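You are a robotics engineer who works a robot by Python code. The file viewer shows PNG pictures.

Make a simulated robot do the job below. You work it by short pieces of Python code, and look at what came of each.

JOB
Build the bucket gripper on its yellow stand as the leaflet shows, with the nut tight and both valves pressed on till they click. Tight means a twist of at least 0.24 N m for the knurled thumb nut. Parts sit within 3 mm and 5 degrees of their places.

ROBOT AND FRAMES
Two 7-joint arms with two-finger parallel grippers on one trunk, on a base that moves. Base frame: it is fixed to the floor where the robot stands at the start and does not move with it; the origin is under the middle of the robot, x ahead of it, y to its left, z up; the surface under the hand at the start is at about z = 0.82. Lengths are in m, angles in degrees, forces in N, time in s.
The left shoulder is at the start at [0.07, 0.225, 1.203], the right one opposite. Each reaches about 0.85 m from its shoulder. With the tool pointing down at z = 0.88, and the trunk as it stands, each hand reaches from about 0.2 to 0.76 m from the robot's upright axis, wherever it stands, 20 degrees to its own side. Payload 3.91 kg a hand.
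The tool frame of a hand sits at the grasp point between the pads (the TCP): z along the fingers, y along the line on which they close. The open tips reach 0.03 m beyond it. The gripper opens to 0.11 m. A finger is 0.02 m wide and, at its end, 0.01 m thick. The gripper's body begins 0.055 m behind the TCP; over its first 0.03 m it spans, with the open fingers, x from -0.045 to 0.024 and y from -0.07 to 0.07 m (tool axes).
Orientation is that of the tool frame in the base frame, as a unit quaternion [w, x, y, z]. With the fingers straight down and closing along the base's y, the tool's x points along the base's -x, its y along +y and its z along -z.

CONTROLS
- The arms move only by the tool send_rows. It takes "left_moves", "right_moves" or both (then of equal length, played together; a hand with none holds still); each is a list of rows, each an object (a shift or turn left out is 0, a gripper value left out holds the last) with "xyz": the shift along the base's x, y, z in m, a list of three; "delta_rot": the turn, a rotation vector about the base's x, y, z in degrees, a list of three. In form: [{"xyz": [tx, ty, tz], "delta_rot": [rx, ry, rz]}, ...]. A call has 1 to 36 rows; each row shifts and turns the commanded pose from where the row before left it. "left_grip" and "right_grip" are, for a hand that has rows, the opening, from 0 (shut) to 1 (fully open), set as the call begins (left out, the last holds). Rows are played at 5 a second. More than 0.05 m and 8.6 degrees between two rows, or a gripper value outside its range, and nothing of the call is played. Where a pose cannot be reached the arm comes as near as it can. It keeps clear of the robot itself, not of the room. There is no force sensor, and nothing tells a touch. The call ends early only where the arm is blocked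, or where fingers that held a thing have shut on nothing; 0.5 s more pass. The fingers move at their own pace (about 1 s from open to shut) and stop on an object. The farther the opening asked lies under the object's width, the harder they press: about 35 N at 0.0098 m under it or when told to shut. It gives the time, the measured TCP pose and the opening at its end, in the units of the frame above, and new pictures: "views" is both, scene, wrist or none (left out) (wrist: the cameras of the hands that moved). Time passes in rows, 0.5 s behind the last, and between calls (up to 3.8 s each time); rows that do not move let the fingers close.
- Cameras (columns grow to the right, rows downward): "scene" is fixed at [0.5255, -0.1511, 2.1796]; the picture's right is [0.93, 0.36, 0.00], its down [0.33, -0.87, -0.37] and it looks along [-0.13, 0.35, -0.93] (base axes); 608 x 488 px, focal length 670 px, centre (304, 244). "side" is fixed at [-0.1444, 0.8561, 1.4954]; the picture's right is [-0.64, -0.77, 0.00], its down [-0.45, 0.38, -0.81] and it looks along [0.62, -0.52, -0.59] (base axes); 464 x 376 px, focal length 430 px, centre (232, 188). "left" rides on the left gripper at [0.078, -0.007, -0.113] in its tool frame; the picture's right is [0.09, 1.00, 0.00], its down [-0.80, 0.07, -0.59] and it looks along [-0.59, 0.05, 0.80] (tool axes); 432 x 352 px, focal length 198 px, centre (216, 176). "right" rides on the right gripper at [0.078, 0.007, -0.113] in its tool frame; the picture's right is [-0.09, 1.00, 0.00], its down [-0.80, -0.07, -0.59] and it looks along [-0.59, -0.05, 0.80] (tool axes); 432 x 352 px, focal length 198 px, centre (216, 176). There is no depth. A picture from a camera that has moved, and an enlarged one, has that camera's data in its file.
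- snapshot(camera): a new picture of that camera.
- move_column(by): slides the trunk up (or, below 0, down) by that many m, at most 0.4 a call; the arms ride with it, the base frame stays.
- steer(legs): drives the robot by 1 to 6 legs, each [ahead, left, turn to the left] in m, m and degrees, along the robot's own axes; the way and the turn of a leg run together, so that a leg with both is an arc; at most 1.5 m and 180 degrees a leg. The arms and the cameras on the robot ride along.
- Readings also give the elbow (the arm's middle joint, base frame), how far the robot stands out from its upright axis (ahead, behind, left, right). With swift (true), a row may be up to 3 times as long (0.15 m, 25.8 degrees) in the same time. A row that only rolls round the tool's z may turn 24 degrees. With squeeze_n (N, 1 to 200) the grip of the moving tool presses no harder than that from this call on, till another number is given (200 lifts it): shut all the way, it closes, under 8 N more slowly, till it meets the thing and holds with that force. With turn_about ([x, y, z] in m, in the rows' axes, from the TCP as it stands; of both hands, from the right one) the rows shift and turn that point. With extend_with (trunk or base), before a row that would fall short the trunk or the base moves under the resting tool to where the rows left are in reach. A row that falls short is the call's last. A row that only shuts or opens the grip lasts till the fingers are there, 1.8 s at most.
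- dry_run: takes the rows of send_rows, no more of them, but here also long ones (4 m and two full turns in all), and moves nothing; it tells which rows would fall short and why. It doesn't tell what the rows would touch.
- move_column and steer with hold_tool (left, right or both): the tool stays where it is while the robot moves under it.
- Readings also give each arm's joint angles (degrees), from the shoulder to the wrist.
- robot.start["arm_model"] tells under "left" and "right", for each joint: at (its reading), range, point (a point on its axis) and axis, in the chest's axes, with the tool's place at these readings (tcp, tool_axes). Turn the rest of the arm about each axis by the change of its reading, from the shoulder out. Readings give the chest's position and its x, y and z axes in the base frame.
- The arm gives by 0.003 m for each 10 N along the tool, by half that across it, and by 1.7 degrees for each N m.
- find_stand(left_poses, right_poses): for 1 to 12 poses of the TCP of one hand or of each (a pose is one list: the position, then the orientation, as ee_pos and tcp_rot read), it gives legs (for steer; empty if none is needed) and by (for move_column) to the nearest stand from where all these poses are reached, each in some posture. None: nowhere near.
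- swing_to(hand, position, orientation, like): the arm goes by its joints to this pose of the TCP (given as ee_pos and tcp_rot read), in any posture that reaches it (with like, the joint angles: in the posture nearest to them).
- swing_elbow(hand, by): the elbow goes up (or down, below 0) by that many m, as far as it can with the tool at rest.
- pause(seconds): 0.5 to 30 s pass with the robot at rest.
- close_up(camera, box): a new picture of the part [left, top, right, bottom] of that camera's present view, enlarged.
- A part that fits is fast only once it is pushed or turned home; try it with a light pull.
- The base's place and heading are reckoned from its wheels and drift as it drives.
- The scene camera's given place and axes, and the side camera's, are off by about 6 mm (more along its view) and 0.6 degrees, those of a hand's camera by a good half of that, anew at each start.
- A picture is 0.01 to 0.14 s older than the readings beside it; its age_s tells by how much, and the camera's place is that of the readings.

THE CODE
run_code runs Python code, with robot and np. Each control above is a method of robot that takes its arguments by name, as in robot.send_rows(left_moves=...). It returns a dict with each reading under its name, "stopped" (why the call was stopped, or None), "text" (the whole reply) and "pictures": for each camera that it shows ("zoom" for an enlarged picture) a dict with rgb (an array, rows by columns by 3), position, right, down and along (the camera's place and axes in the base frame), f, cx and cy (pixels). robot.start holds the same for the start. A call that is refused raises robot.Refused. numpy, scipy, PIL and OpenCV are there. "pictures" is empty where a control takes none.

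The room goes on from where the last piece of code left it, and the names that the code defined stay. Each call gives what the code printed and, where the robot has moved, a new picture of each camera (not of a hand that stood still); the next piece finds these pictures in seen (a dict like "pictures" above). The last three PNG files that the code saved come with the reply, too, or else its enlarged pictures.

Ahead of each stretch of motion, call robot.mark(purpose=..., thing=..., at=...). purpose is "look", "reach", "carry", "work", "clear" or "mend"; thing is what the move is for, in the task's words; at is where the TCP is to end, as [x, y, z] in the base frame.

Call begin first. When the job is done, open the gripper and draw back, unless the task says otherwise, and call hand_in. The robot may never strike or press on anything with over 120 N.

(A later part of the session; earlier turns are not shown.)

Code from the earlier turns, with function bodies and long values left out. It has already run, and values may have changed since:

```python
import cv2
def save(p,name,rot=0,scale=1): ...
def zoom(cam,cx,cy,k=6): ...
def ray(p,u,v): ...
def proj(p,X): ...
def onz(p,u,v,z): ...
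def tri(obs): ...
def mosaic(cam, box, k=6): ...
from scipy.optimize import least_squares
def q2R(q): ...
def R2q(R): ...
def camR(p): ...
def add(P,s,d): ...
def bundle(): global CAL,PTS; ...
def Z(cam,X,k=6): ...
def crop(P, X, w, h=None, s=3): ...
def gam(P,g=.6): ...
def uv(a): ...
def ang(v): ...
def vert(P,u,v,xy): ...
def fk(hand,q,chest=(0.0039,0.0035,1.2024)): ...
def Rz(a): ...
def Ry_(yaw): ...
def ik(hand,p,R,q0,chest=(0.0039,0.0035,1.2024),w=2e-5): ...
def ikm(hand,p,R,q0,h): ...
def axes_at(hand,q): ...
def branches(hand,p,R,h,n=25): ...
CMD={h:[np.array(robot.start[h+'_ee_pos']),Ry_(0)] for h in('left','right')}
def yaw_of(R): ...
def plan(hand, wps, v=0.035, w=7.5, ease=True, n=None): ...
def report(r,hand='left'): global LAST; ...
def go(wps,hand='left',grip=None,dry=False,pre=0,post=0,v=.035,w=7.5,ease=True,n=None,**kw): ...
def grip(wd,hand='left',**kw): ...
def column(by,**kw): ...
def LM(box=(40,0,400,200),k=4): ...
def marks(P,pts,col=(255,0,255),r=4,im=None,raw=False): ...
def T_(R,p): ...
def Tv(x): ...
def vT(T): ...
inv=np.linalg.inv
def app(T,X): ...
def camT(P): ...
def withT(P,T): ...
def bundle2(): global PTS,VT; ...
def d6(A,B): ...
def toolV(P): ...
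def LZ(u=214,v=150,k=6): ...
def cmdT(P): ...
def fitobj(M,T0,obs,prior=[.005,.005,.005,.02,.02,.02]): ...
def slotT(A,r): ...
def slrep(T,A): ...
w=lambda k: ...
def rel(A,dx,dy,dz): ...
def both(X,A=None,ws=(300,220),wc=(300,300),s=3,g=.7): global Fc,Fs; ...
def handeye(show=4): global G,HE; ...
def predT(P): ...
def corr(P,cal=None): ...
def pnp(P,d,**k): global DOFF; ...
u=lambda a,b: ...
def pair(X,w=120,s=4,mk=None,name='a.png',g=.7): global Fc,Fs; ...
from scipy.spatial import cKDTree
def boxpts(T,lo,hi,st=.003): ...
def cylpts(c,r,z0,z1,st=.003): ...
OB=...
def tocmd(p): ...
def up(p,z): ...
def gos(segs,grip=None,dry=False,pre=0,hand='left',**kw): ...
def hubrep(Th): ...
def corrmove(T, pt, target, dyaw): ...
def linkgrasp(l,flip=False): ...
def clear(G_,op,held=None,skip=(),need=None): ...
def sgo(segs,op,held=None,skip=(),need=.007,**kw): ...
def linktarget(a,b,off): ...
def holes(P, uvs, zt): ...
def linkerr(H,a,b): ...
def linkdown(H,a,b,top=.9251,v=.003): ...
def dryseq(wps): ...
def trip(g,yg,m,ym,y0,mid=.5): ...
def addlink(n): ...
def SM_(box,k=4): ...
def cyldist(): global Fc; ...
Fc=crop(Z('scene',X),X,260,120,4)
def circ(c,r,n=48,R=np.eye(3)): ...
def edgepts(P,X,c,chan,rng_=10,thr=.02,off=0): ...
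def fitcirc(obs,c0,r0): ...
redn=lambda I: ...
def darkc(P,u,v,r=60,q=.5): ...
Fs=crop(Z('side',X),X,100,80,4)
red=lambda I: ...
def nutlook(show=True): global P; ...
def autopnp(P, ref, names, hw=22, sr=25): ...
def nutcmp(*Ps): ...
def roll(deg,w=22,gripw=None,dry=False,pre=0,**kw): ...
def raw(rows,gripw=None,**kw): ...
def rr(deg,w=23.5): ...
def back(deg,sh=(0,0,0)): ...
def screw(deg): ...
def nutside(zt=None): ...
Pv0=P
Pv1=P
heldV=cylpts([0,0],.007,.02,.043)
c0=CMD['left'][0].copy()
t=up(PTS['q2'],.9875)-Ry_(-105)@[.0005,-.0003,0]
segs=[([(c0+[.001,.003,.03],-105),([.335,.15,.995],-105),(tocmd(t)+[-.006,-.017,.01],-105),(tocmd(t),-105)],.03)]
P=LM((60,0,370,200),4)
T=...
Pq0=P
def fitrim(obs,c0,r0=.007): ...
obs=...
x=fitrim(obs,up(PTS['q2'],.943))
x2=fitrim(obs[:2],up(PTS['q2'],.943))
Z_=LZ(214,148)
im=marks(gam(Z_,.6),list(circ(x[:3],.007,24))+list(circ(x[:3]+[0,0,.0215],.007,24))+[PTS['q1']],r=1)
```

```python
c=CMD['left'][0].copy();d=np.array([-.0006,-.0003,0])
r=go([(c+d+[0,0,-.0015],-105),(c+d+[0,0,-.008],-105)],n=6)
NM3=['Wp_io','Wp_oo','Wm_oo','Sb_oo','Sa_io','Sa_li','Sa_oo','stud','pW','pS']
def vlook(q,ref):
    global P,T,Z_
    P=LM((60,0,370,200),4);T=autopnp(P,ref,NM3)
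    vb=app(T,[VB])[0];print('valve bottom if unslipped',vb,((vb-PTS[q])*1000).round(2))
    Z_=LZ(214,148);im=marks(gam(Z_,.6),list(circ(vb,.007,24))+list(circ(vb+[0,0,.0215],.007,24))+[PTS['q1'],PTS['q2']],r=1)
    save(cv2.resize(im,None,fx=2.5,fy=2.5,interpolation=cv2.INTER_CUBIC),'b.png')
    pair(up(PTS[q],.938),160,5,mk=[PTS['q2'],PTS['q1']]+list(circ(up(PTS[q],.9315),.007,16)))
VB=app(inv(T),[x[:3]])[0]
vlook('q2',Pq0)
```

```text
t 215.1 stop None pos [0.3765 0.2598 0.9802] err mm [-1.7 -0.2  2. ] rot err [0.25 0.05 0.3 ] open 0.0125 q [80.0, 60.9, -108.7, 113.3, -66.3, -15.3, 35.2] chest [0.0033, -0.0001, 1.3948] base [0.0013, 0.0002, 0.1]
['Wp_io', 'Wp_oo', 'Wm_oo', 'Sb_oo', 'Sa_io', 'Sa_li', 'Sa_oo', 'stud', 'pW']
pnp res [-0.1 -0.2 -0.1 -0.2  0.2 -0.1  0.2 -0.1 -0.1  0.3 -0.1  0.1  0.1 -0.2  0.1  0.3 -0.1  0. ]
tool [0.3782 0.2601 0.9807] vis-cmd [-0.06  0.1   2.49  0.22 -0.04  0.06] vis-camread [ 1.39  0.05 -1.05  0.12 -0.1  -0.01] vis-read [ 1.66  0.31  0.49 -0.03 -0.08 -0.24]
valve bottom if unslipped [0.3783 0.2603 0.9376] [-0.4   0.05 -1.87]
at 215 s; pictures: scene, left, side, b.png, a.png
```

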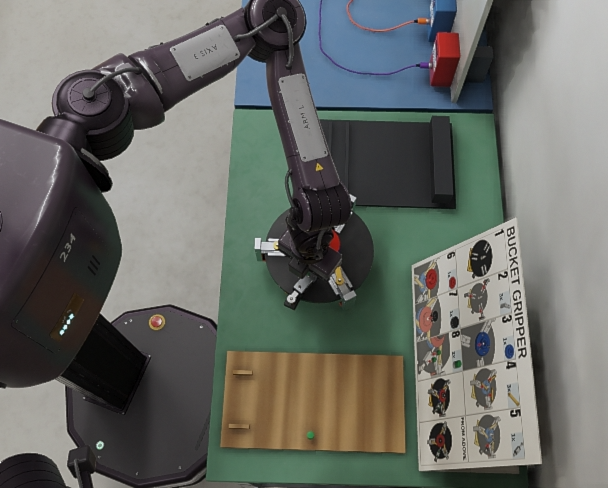

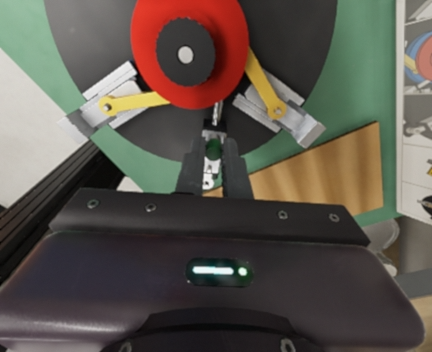

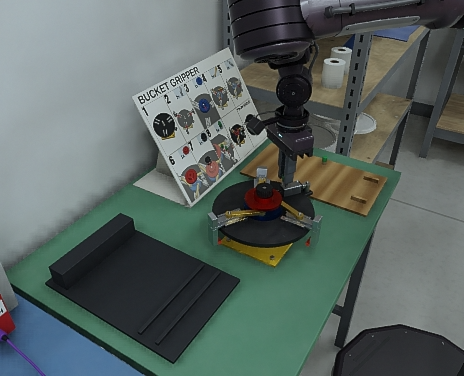

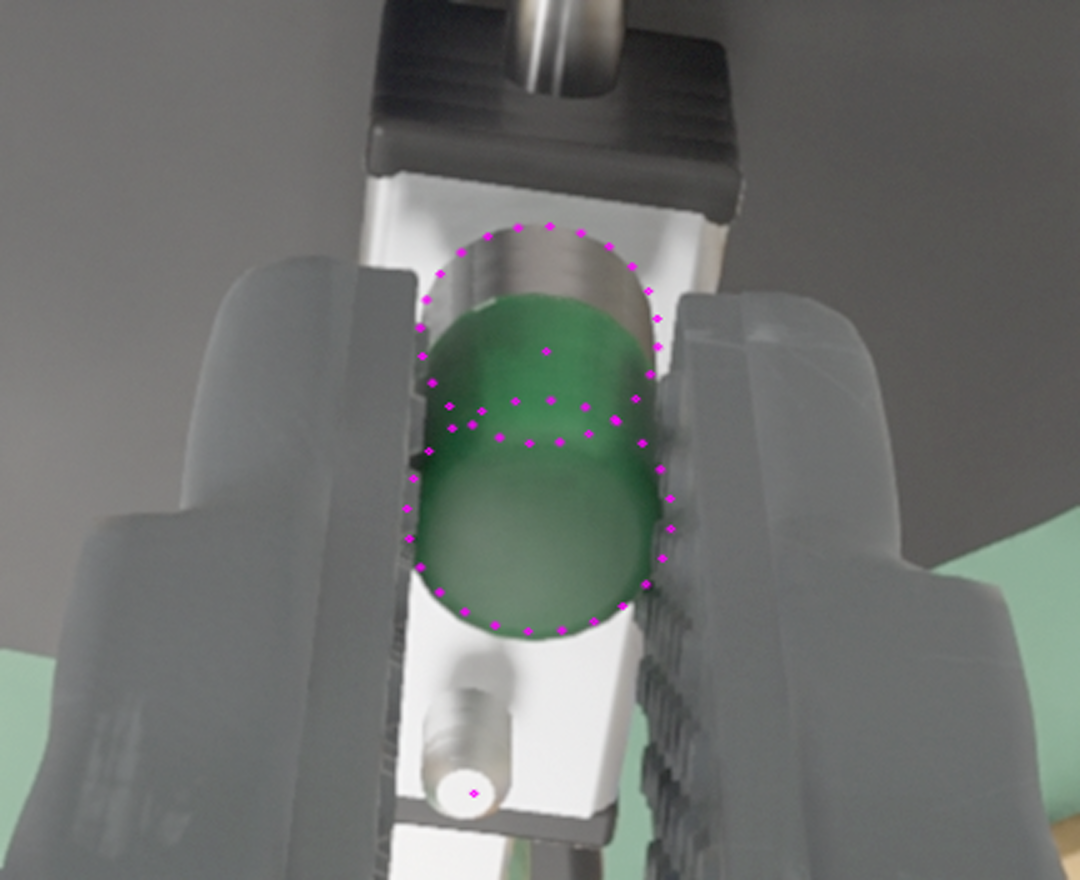

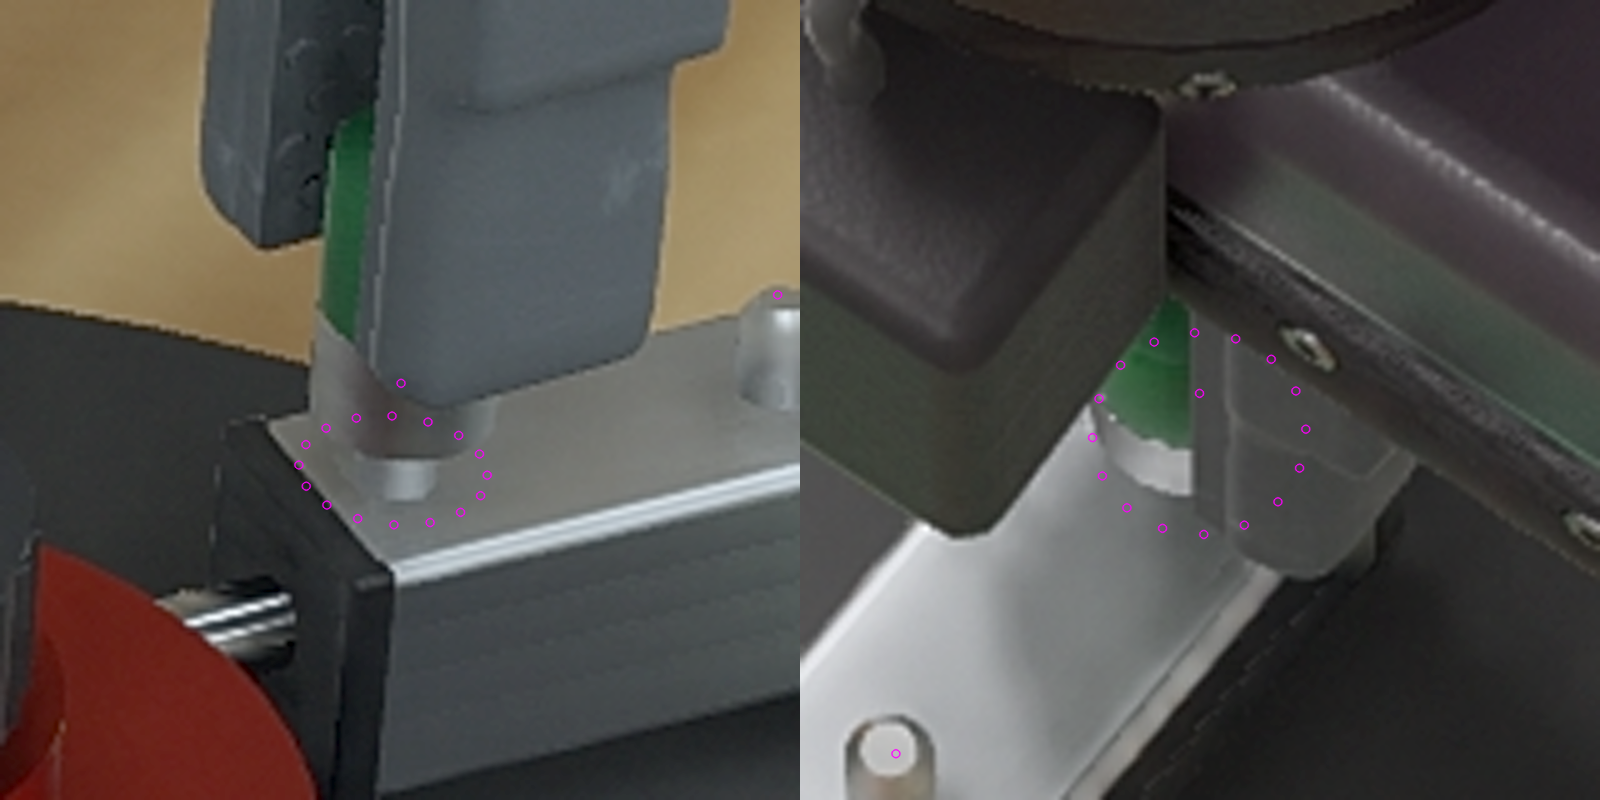

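```python
c=CMD['left'][0].copy()
robot.mark(purpose='work',thing='first valve',at=[float(x) for x in up(PTS['q2'],.9745)])
r=go([(c+[.0003,-.0001,-.006],-105)],n=5)
vlook('q2',Pq0)
```

```text
t 216.3 stop None pos [0.3774 0.2601 0.9747] err mm [-1.1  0.2  2.5] rot err [ 0.39 -0.13  0.05] open 0.0125 q [79.4, 60.4, -108.9, 112.5, -65.7, -15.6, 34.9] chest [0.0026, 0.0003, 1.3943] base [0.0013, 0.0002, 0.1]
['Wp_io', 'Wp_oo', 'Wm_oo', 'Sb_oo', 'Sa_io', 'Sa_li', 'Sa_oo', 'stud', 'pW', 'pS']
pnp res [ 0.1 -0.2 -0.   0.   0.1  0.1  0.2 -0.1 -0.1  0.1 -0.3  0.2 -0.1 -0.1 -0.   0.2 -0.1  0.   0.2 -0.3]
tool [0.3782 0.2601 0.9756] vis-cmd [-0.32  0.15  3.4   0.29 -0.04  0.08] vis-camread [ 2.    0.35 -0.4   0.06 -0.22 -0.03] vis-read [ 0.8  -0.05  0.9  -0.1   0.09  0.04]
valve bottom if unslipped [0.3783 0.2603 0.9325] [-0.35  0.05 -6.96]
at 216 s; pictures: scene, left, side, b.png, a.png
```

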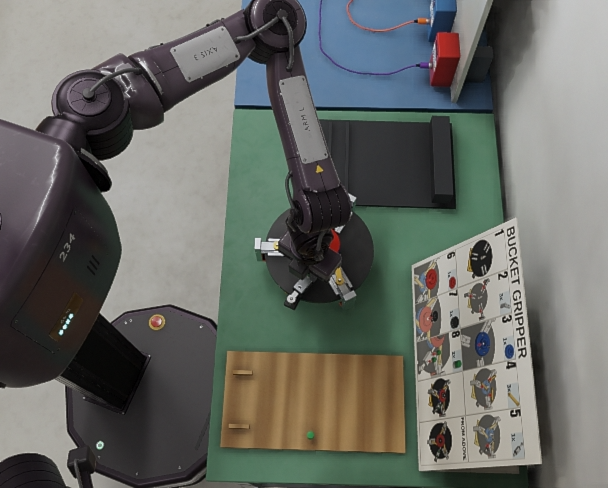

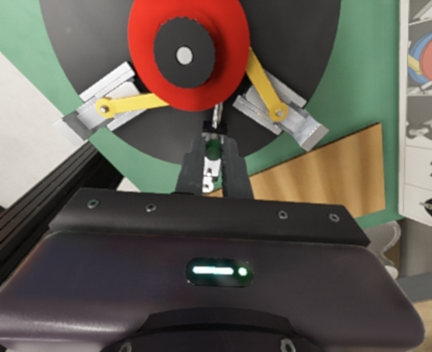

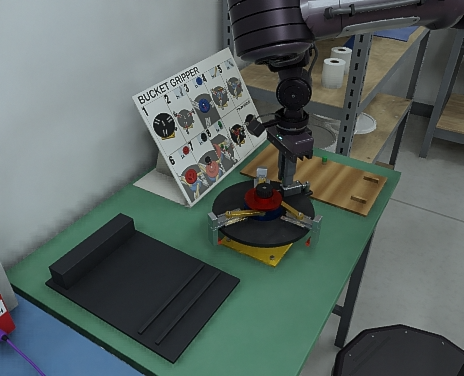

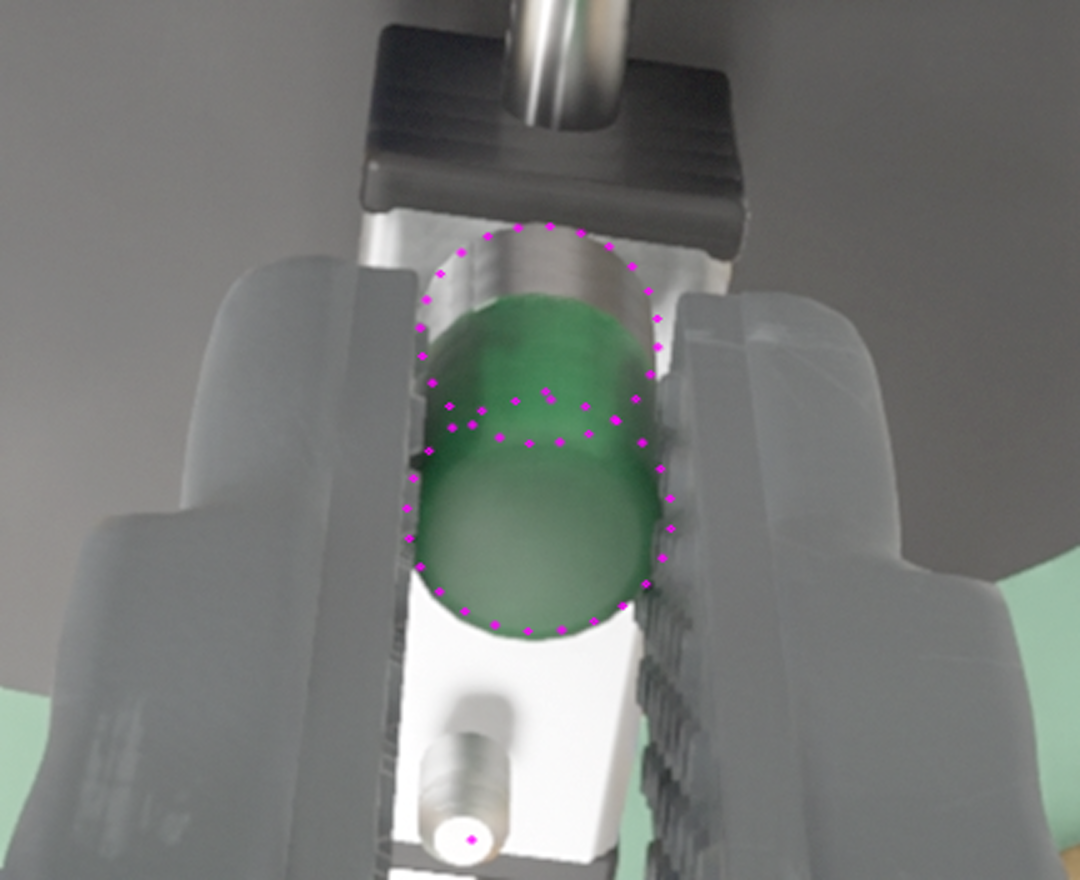

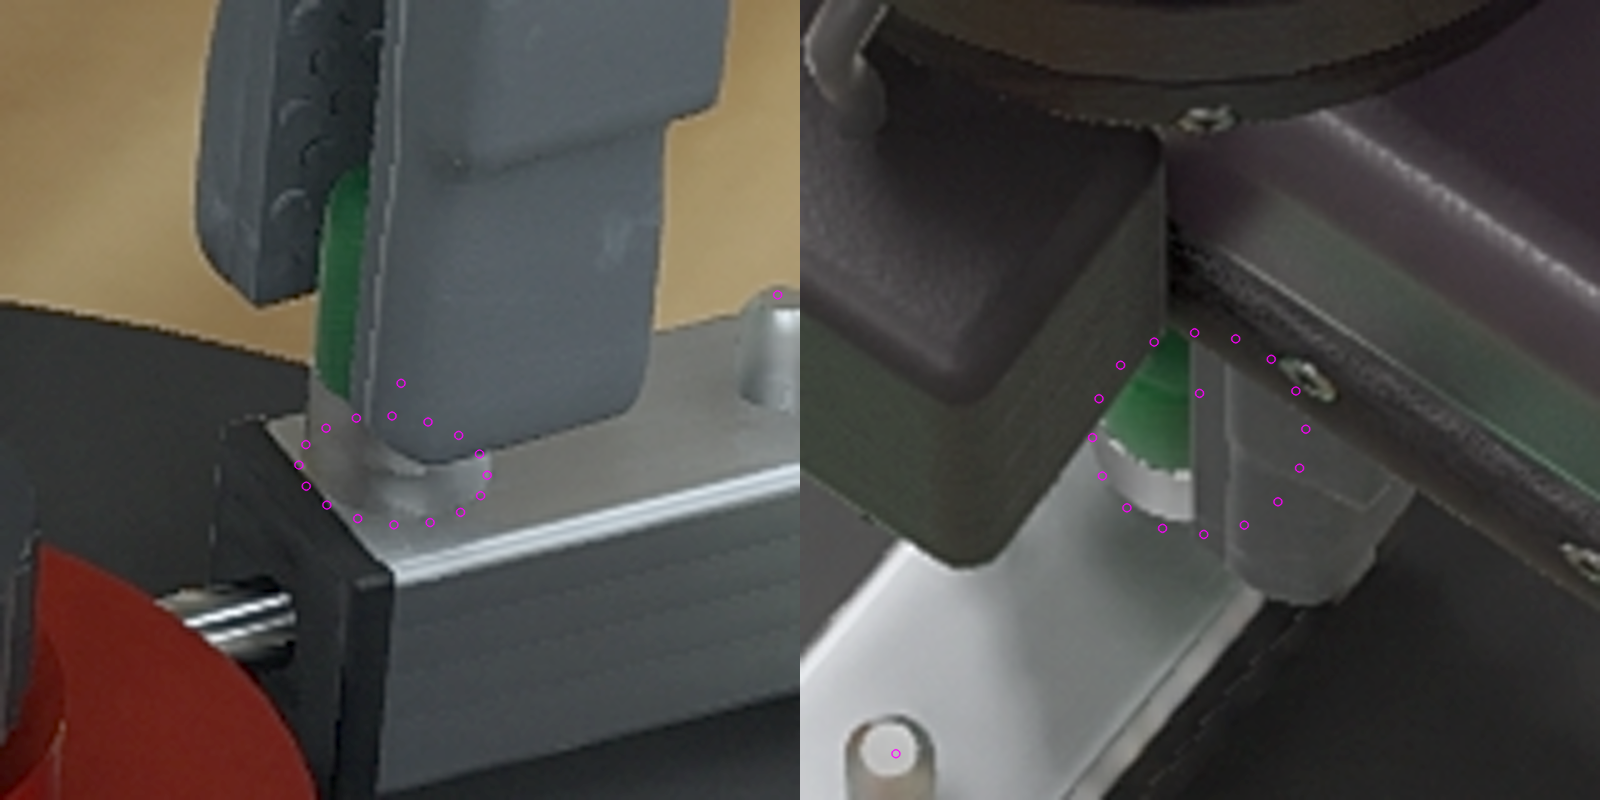

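```python
c=CMD['left'][0].copy()
r=go([(c+[0,0,-.005],-105)],n=4)
vlook('q2',Pq0)
```

```text
t 217.2 stop None pos [0.376  0.2605 0.9733] err mm [-2.5  0.6  6.1] rot err [ 0.3  -0.2   0.05] open 0.0125 q [79.1, 60.2, -108.9, 112.1, -65.5, -15.7, 34.6] chest [0.0017, -0.0006, 1.3943] base [0.0013, 0.0002, 0.1]
['Wp_io', 'Wp_oo', 'Wm_oo', 'Sb_oo', 'Sa_io', 'Sa_li', 'Sa_oo', 'stud', 'pW']
pnp res [ 0.1 -0.1 -0.2  0.  -0.2  0.1  0.1 -0.1 -0.  -0.2 -0.1 -0.2  0.3  0.   0.1  0.4 -0.  -0. ]
tool [0.3783 0.2599 0.9743] vis-cmd [-0.25  0.03  7.09  0.37 -0.1   0.07] vis-camread [ 1.28  1.74 -0.33  0.04 -0.09 -0.05] vis-read [ 2.27 -0.56  0.99  0.07  0.1   0.03]
valve bottom if unslipped [0.3784 0.2603 0.9312] [-0.24 -0.   -8.27]
at 217 s; pictures: scene, side, b.png, a.png
```

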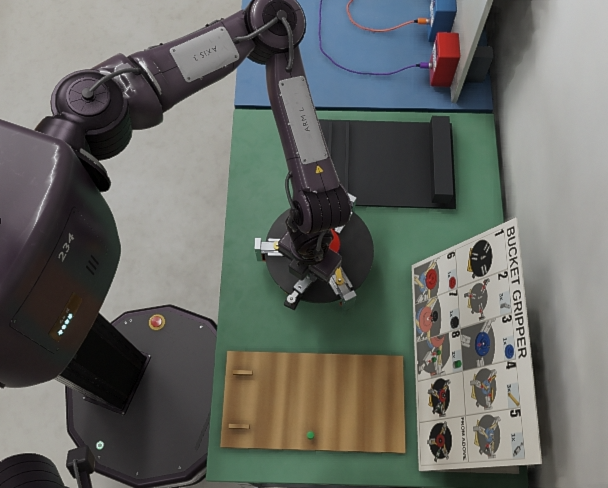

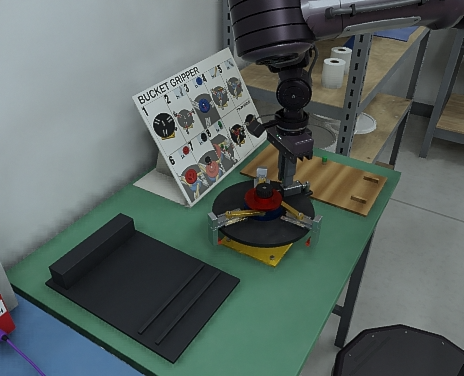

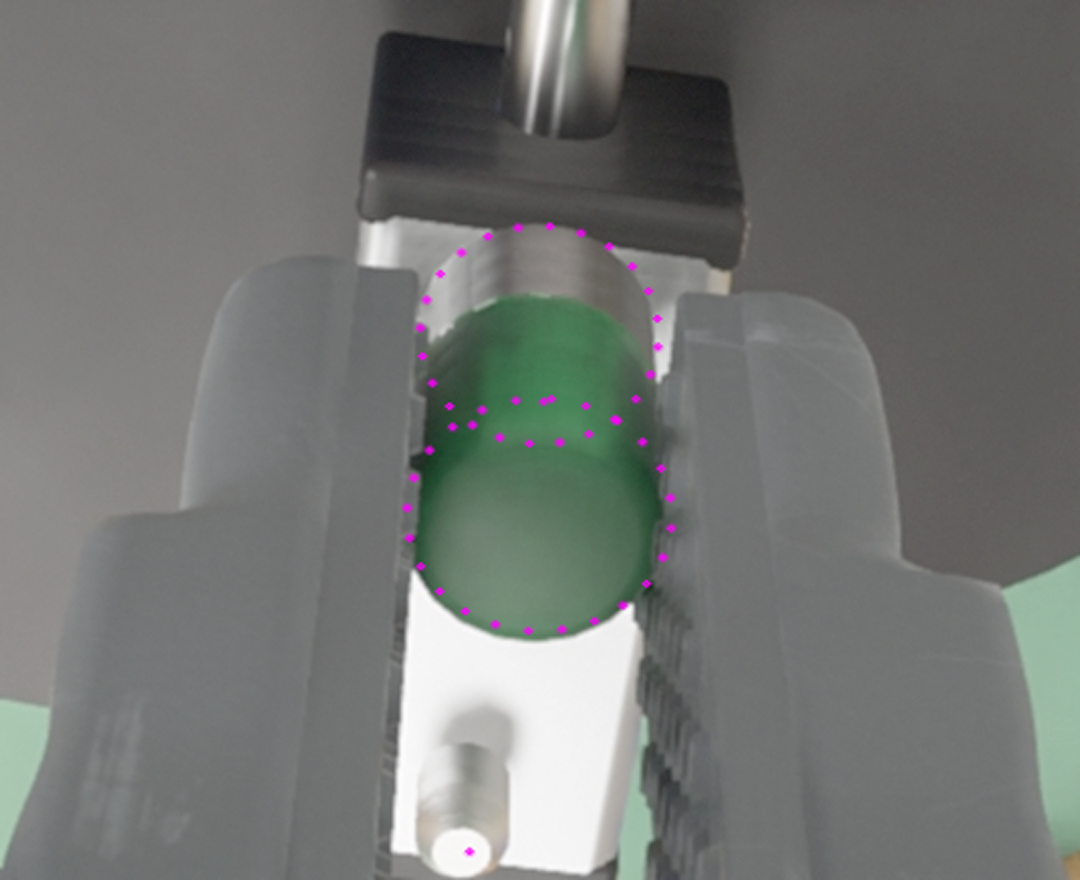

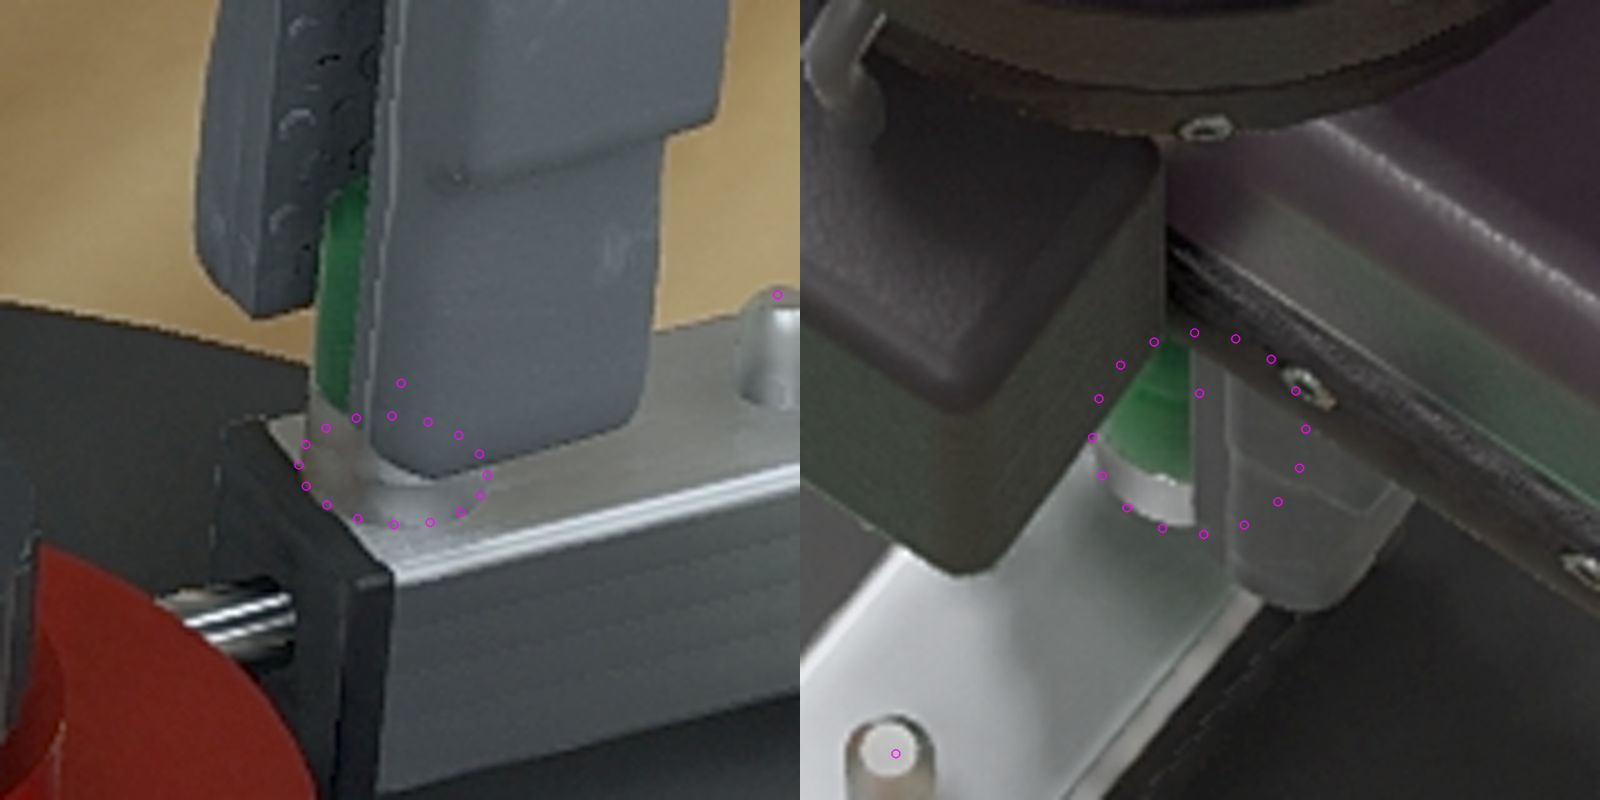

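```python
c=CMD['left'][0].copy();Za,Fa=Z_,Fs
r=go([(c+[0,0,-.003],-105)],n=2)
vlook('q2',Pq0)
def vcmp(Zs,Fs_):
    save(np.hstack([cv2.resize(gam(z,.6)['rgb'][:, 120:310],None,fx=2.5,fy=2.5,interpolation=cv2.INTER_CUBIC) for z in Zs]),'b.png')
    save(np.hstack([gam(f,.7)['rgb'][100:800,150:650] for f in Fs_]),'a.png')
vcmp([Za,Z_],[Fa,Fs])
```

```text
t 217.9 stop None pos [0.377  0.2584 0.9731] err mm [-1.5 -1.5  8.9] rot err [ 0.48 -0.06  0.05] open 0.0126 q [78.9, 60.0, -108.8, 111.8, -65.4, -15.7, 34.4] chest [0.0018, -0.0009, 1.3947] base [0.0013, 0.0002, 0.1]
['Wp_io', 'Wp_oo', 'Wm_oo', 'Sb_oo', 'Sa_io', 'Sa_li', 'Sa_oo', 'stud', 'pW', 'pS']
pnp res [ 0.2 -0.1 -0.   0.1 -0.1 -0.   0.3  0.  -0.1  0.  -0.2 -0.1 -0.   0.1 -0.   0.2 -0.  -0.1  0.1 -0. ]
tool [0.3783 0.2597 0.9735] vis-cmd [-0.19 -0.18  9.29  0.43 -0.11  0.01] vis-camread [ 1.6   1.08 -0.05  0.05 -0.14 -0.05] vis-read [ 1.33  1.33  0.39 -0.05 -0.05 -0.04]
valve bottom if unslipped [0.3785 0.2601 0.9304] [-0.17 -0.17 -9.06]
at 218 s; pictures: scene, side, b.png, a.png
```

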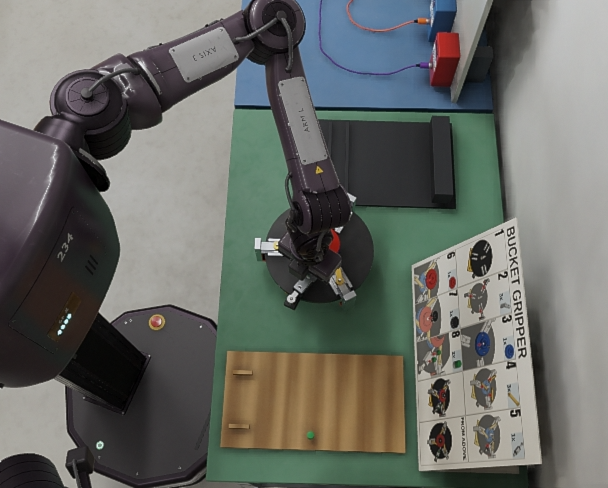

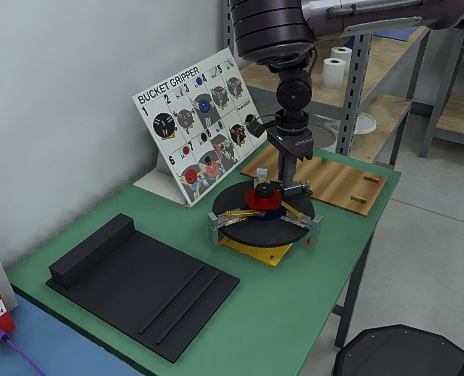

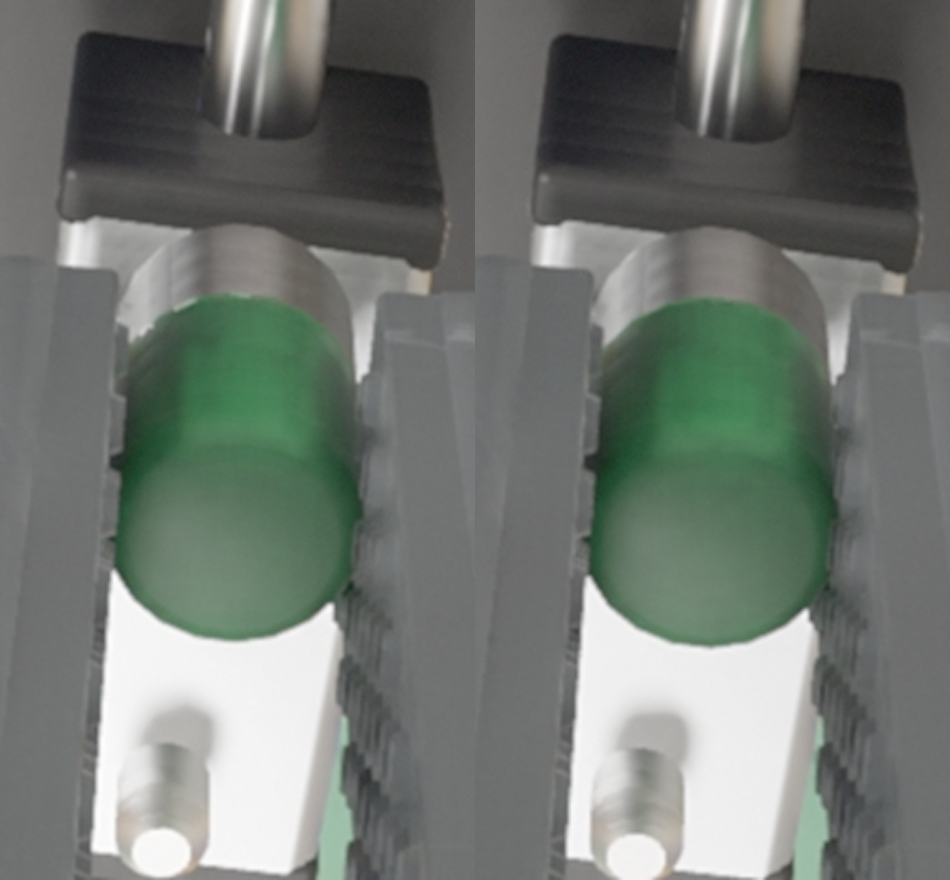

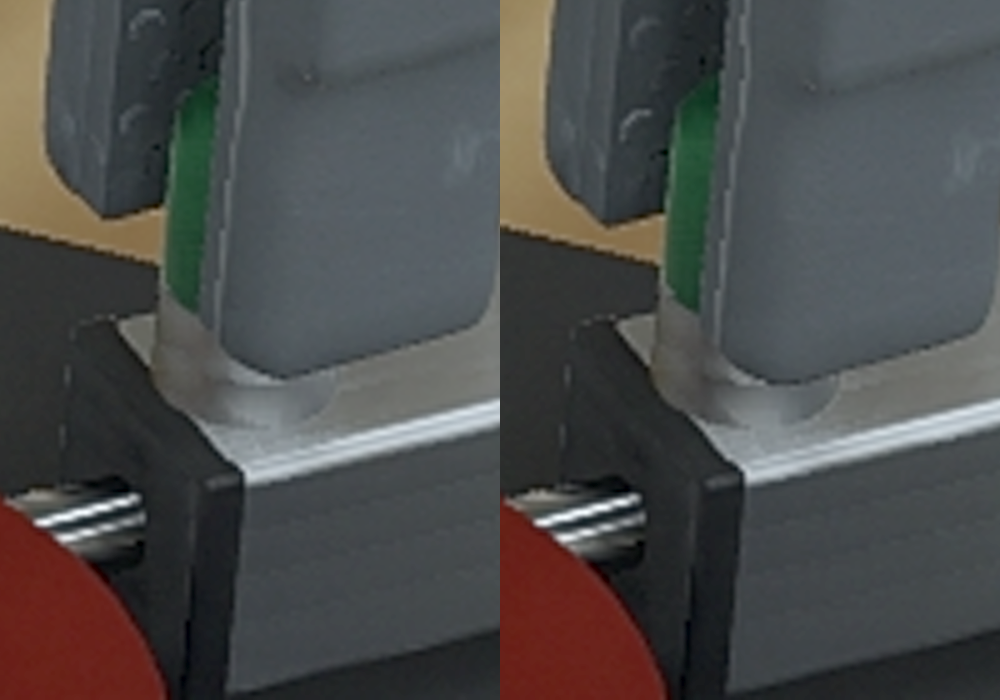

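```python
c=CMD['left'][0].copy();Za,Fa=Z_,Fs
r=go([(c+[-.0003,0,.0105],-105)],n=4)
vlook('q2',Pq0)
vcmp([Za,Z_],[Fa,Fs])
pair((PTS['q1']+PTS['q2'])/2+[0,-.008,-.005],260,3,mk=[PTS['q1'],PTS['q2'],PTS['anchor']],name='c.png')
```

```text
t 219.1 stop None pos [0.3775 0.26   0.9748] err mm [-0.7  0.1  0.1] rot err [ 0.07 -0.09  0.05] open 0.0125 q [79.0, 60.5, -108.6, 112.7, -65.6, -15.8, 34.8] chest [0.0046, 0.0004, 1.3933] base [0.0014, 0.0001, 0.1]
['Wp_io', 'Wp_oo', 'Wm_oo', 'Sb_oo', 'Sa_io', 'Sa_li', 'Sa_oo', 'stud', 'pW']
pnp res [ 0.2  0.   0.1  0.2  0.4 -0.   0.1 -0.  -0.2  0.3 -0.  -0.  -0.4 -0.  -0.1 -0.5 -0.   0.1]
tool [0.3787 0.2595 0.975 ] vis-cmd [ 0.45 -0.46  0.34  0.12 -0.1   0.06] vis-camread [ 1.71  0.84  0.31  0.   -0.2   0.01] vis-read [ 1.17 -0.55  0.24  0.05 -0.01  0.01]
valve bottom if unslipped [0.3788 0.2596 0.9319] [ 0.16 -0.68 -7.52]
at 219 s; pictures: scene, side, b.png, a.png, c.png
```

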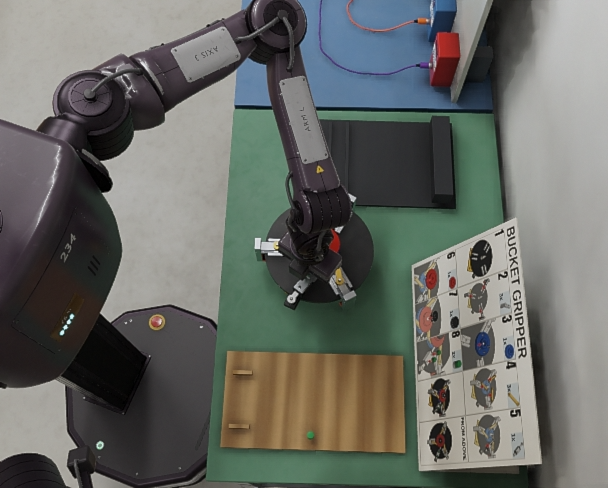

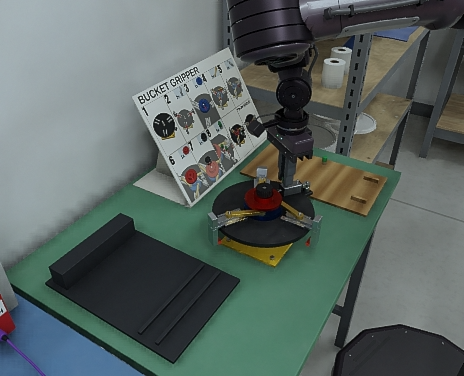

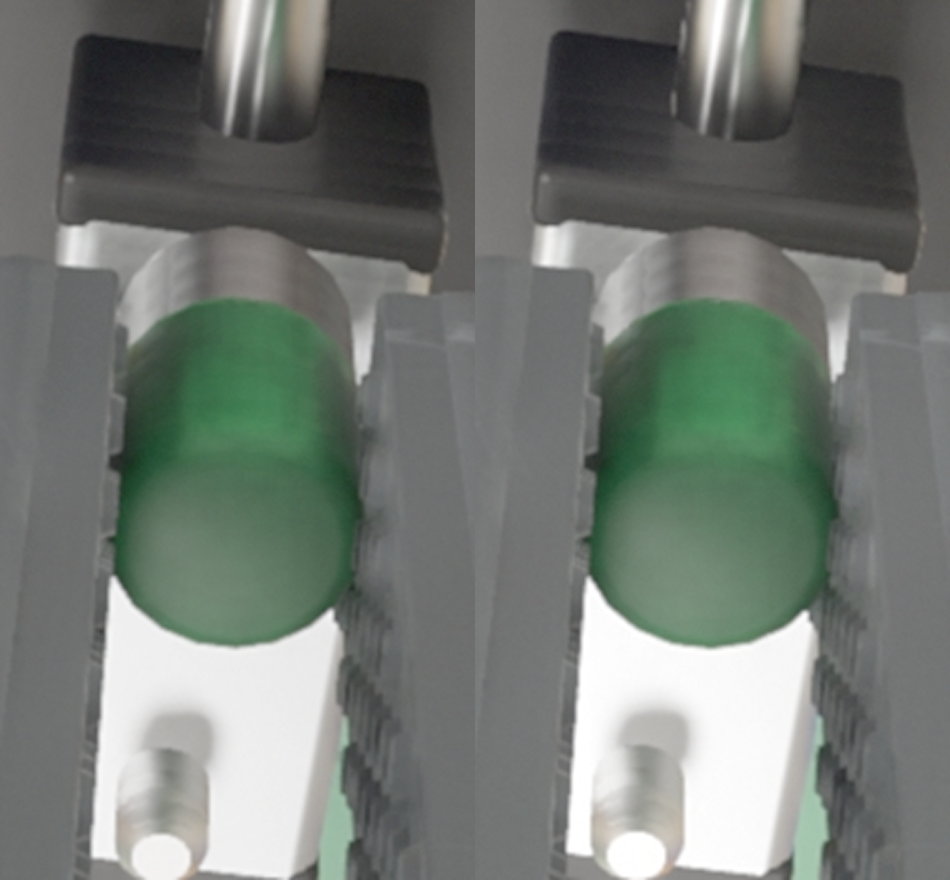

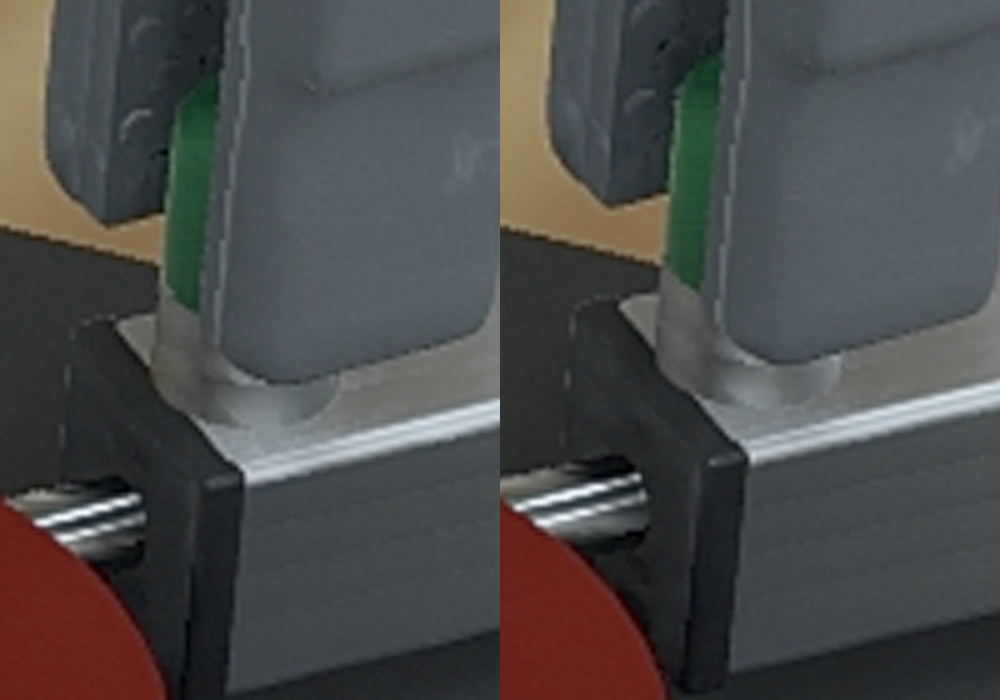

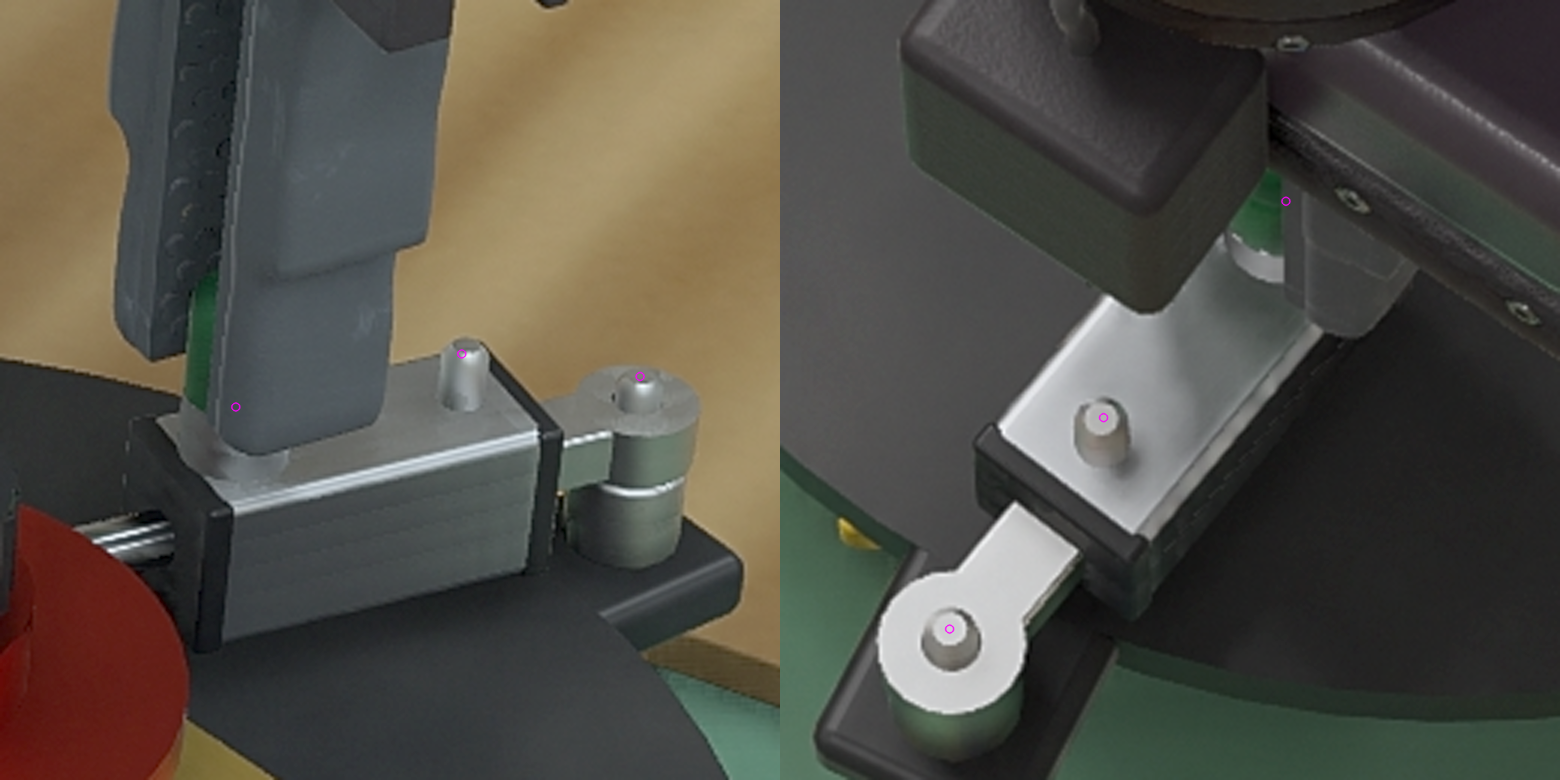

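```python
c=CMD['left'][0].copy()
r=go([(c+[0,.0002,-.0025],-105)],n=1)
OB['val1']=cylpts(PTS['q2'],.007,.9315,.954)
robot.mark(purpose='clear',thing='first valve',at=[float(x) for x in CMD['left'][0]])
r=grip(.028)
DOFF=np.array([0,.9,1.5,0,.15,.05])
c0=CMD['left'][0].copy();t=up(PTS['v2'],.892)
segs=[([(c0+[0,0,.02],-105),(c0+[.014,-.04,.033],-105),([.452,.06,.975],-105),(tocmd(t)+[-.001,.003,.02],-105),(tocmd(t),-105)],.03)]
robot.mark(purpose='reach',thing='second valve',at=[float(x) for x in up(PTS['v2'],.869)])
r=sgo(segs,.028,need=.006)
P=LM((100,40,400,200),4);save(marks(gam(P,.75),[v for k,v in PTS.items() if k not in('nut','v1')]),'b.png')
pair((PTS['q1']+PTS['q2'])/2,200,4,mk=[PTS['q1'],up(PTS['q2'],.9535)],name='c.png');Fs1,Fc1=Fs,Fc
pair(up(PTS['v2'],.86),200,4,mk=[PTS['v2']])
```

```text
t 219.5 stop None pos [0.3778 0.2599 0.9735] err mm [-0.4 -0.2  1.3] rot err [0.   0.   0.05] open 0.0125 q [78.8, 60.5, -108.6, 112.4, -65.3, -15.8, 34.5] chest [0.0045, 0.0004, 1.3935] base [0.0013, 0.0002, 0.1]
t 220.3 stop None pos [0.3778 0.2597 0.971 ] err mm [-0.4 -0.4 -1.2] rot err [ 0.07 -0.09  0.05] open 0.0284 q [78.7, 60.5, -108.7, 112.3, -65.1, -15.9, 34.4] chest [0.0049, 0.0007, 1.3934] base [0.0013, 0.0002, 0.1]
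DRY 14 every row is in reach
clear mm,row {'hub': (24.9, 0.0), 'v2': (12.8, 14.8), 'lW': (26.2, 0.0), 'cyl': (11.0, 0.0), 'cap': (16.6, 0.0), 'val1': (6.7, 0.2)}
t 224.2 stop None pos [ 0.4796 -0.0165  0.8894] err mm [-0.9 -0.6 -1.1] rot err [ 0.07 -0.09  0.05] open 0.0284 q [69.6, 0.5, -108.1, 58.0, -63.9, -8.3, 43.9] chest [0.005, -0.0024, 1.3936] base [0.0013, 0.0002, 0.1]
at 224 s; pictures: scene, left, side, b.png, c.png, a.png
```

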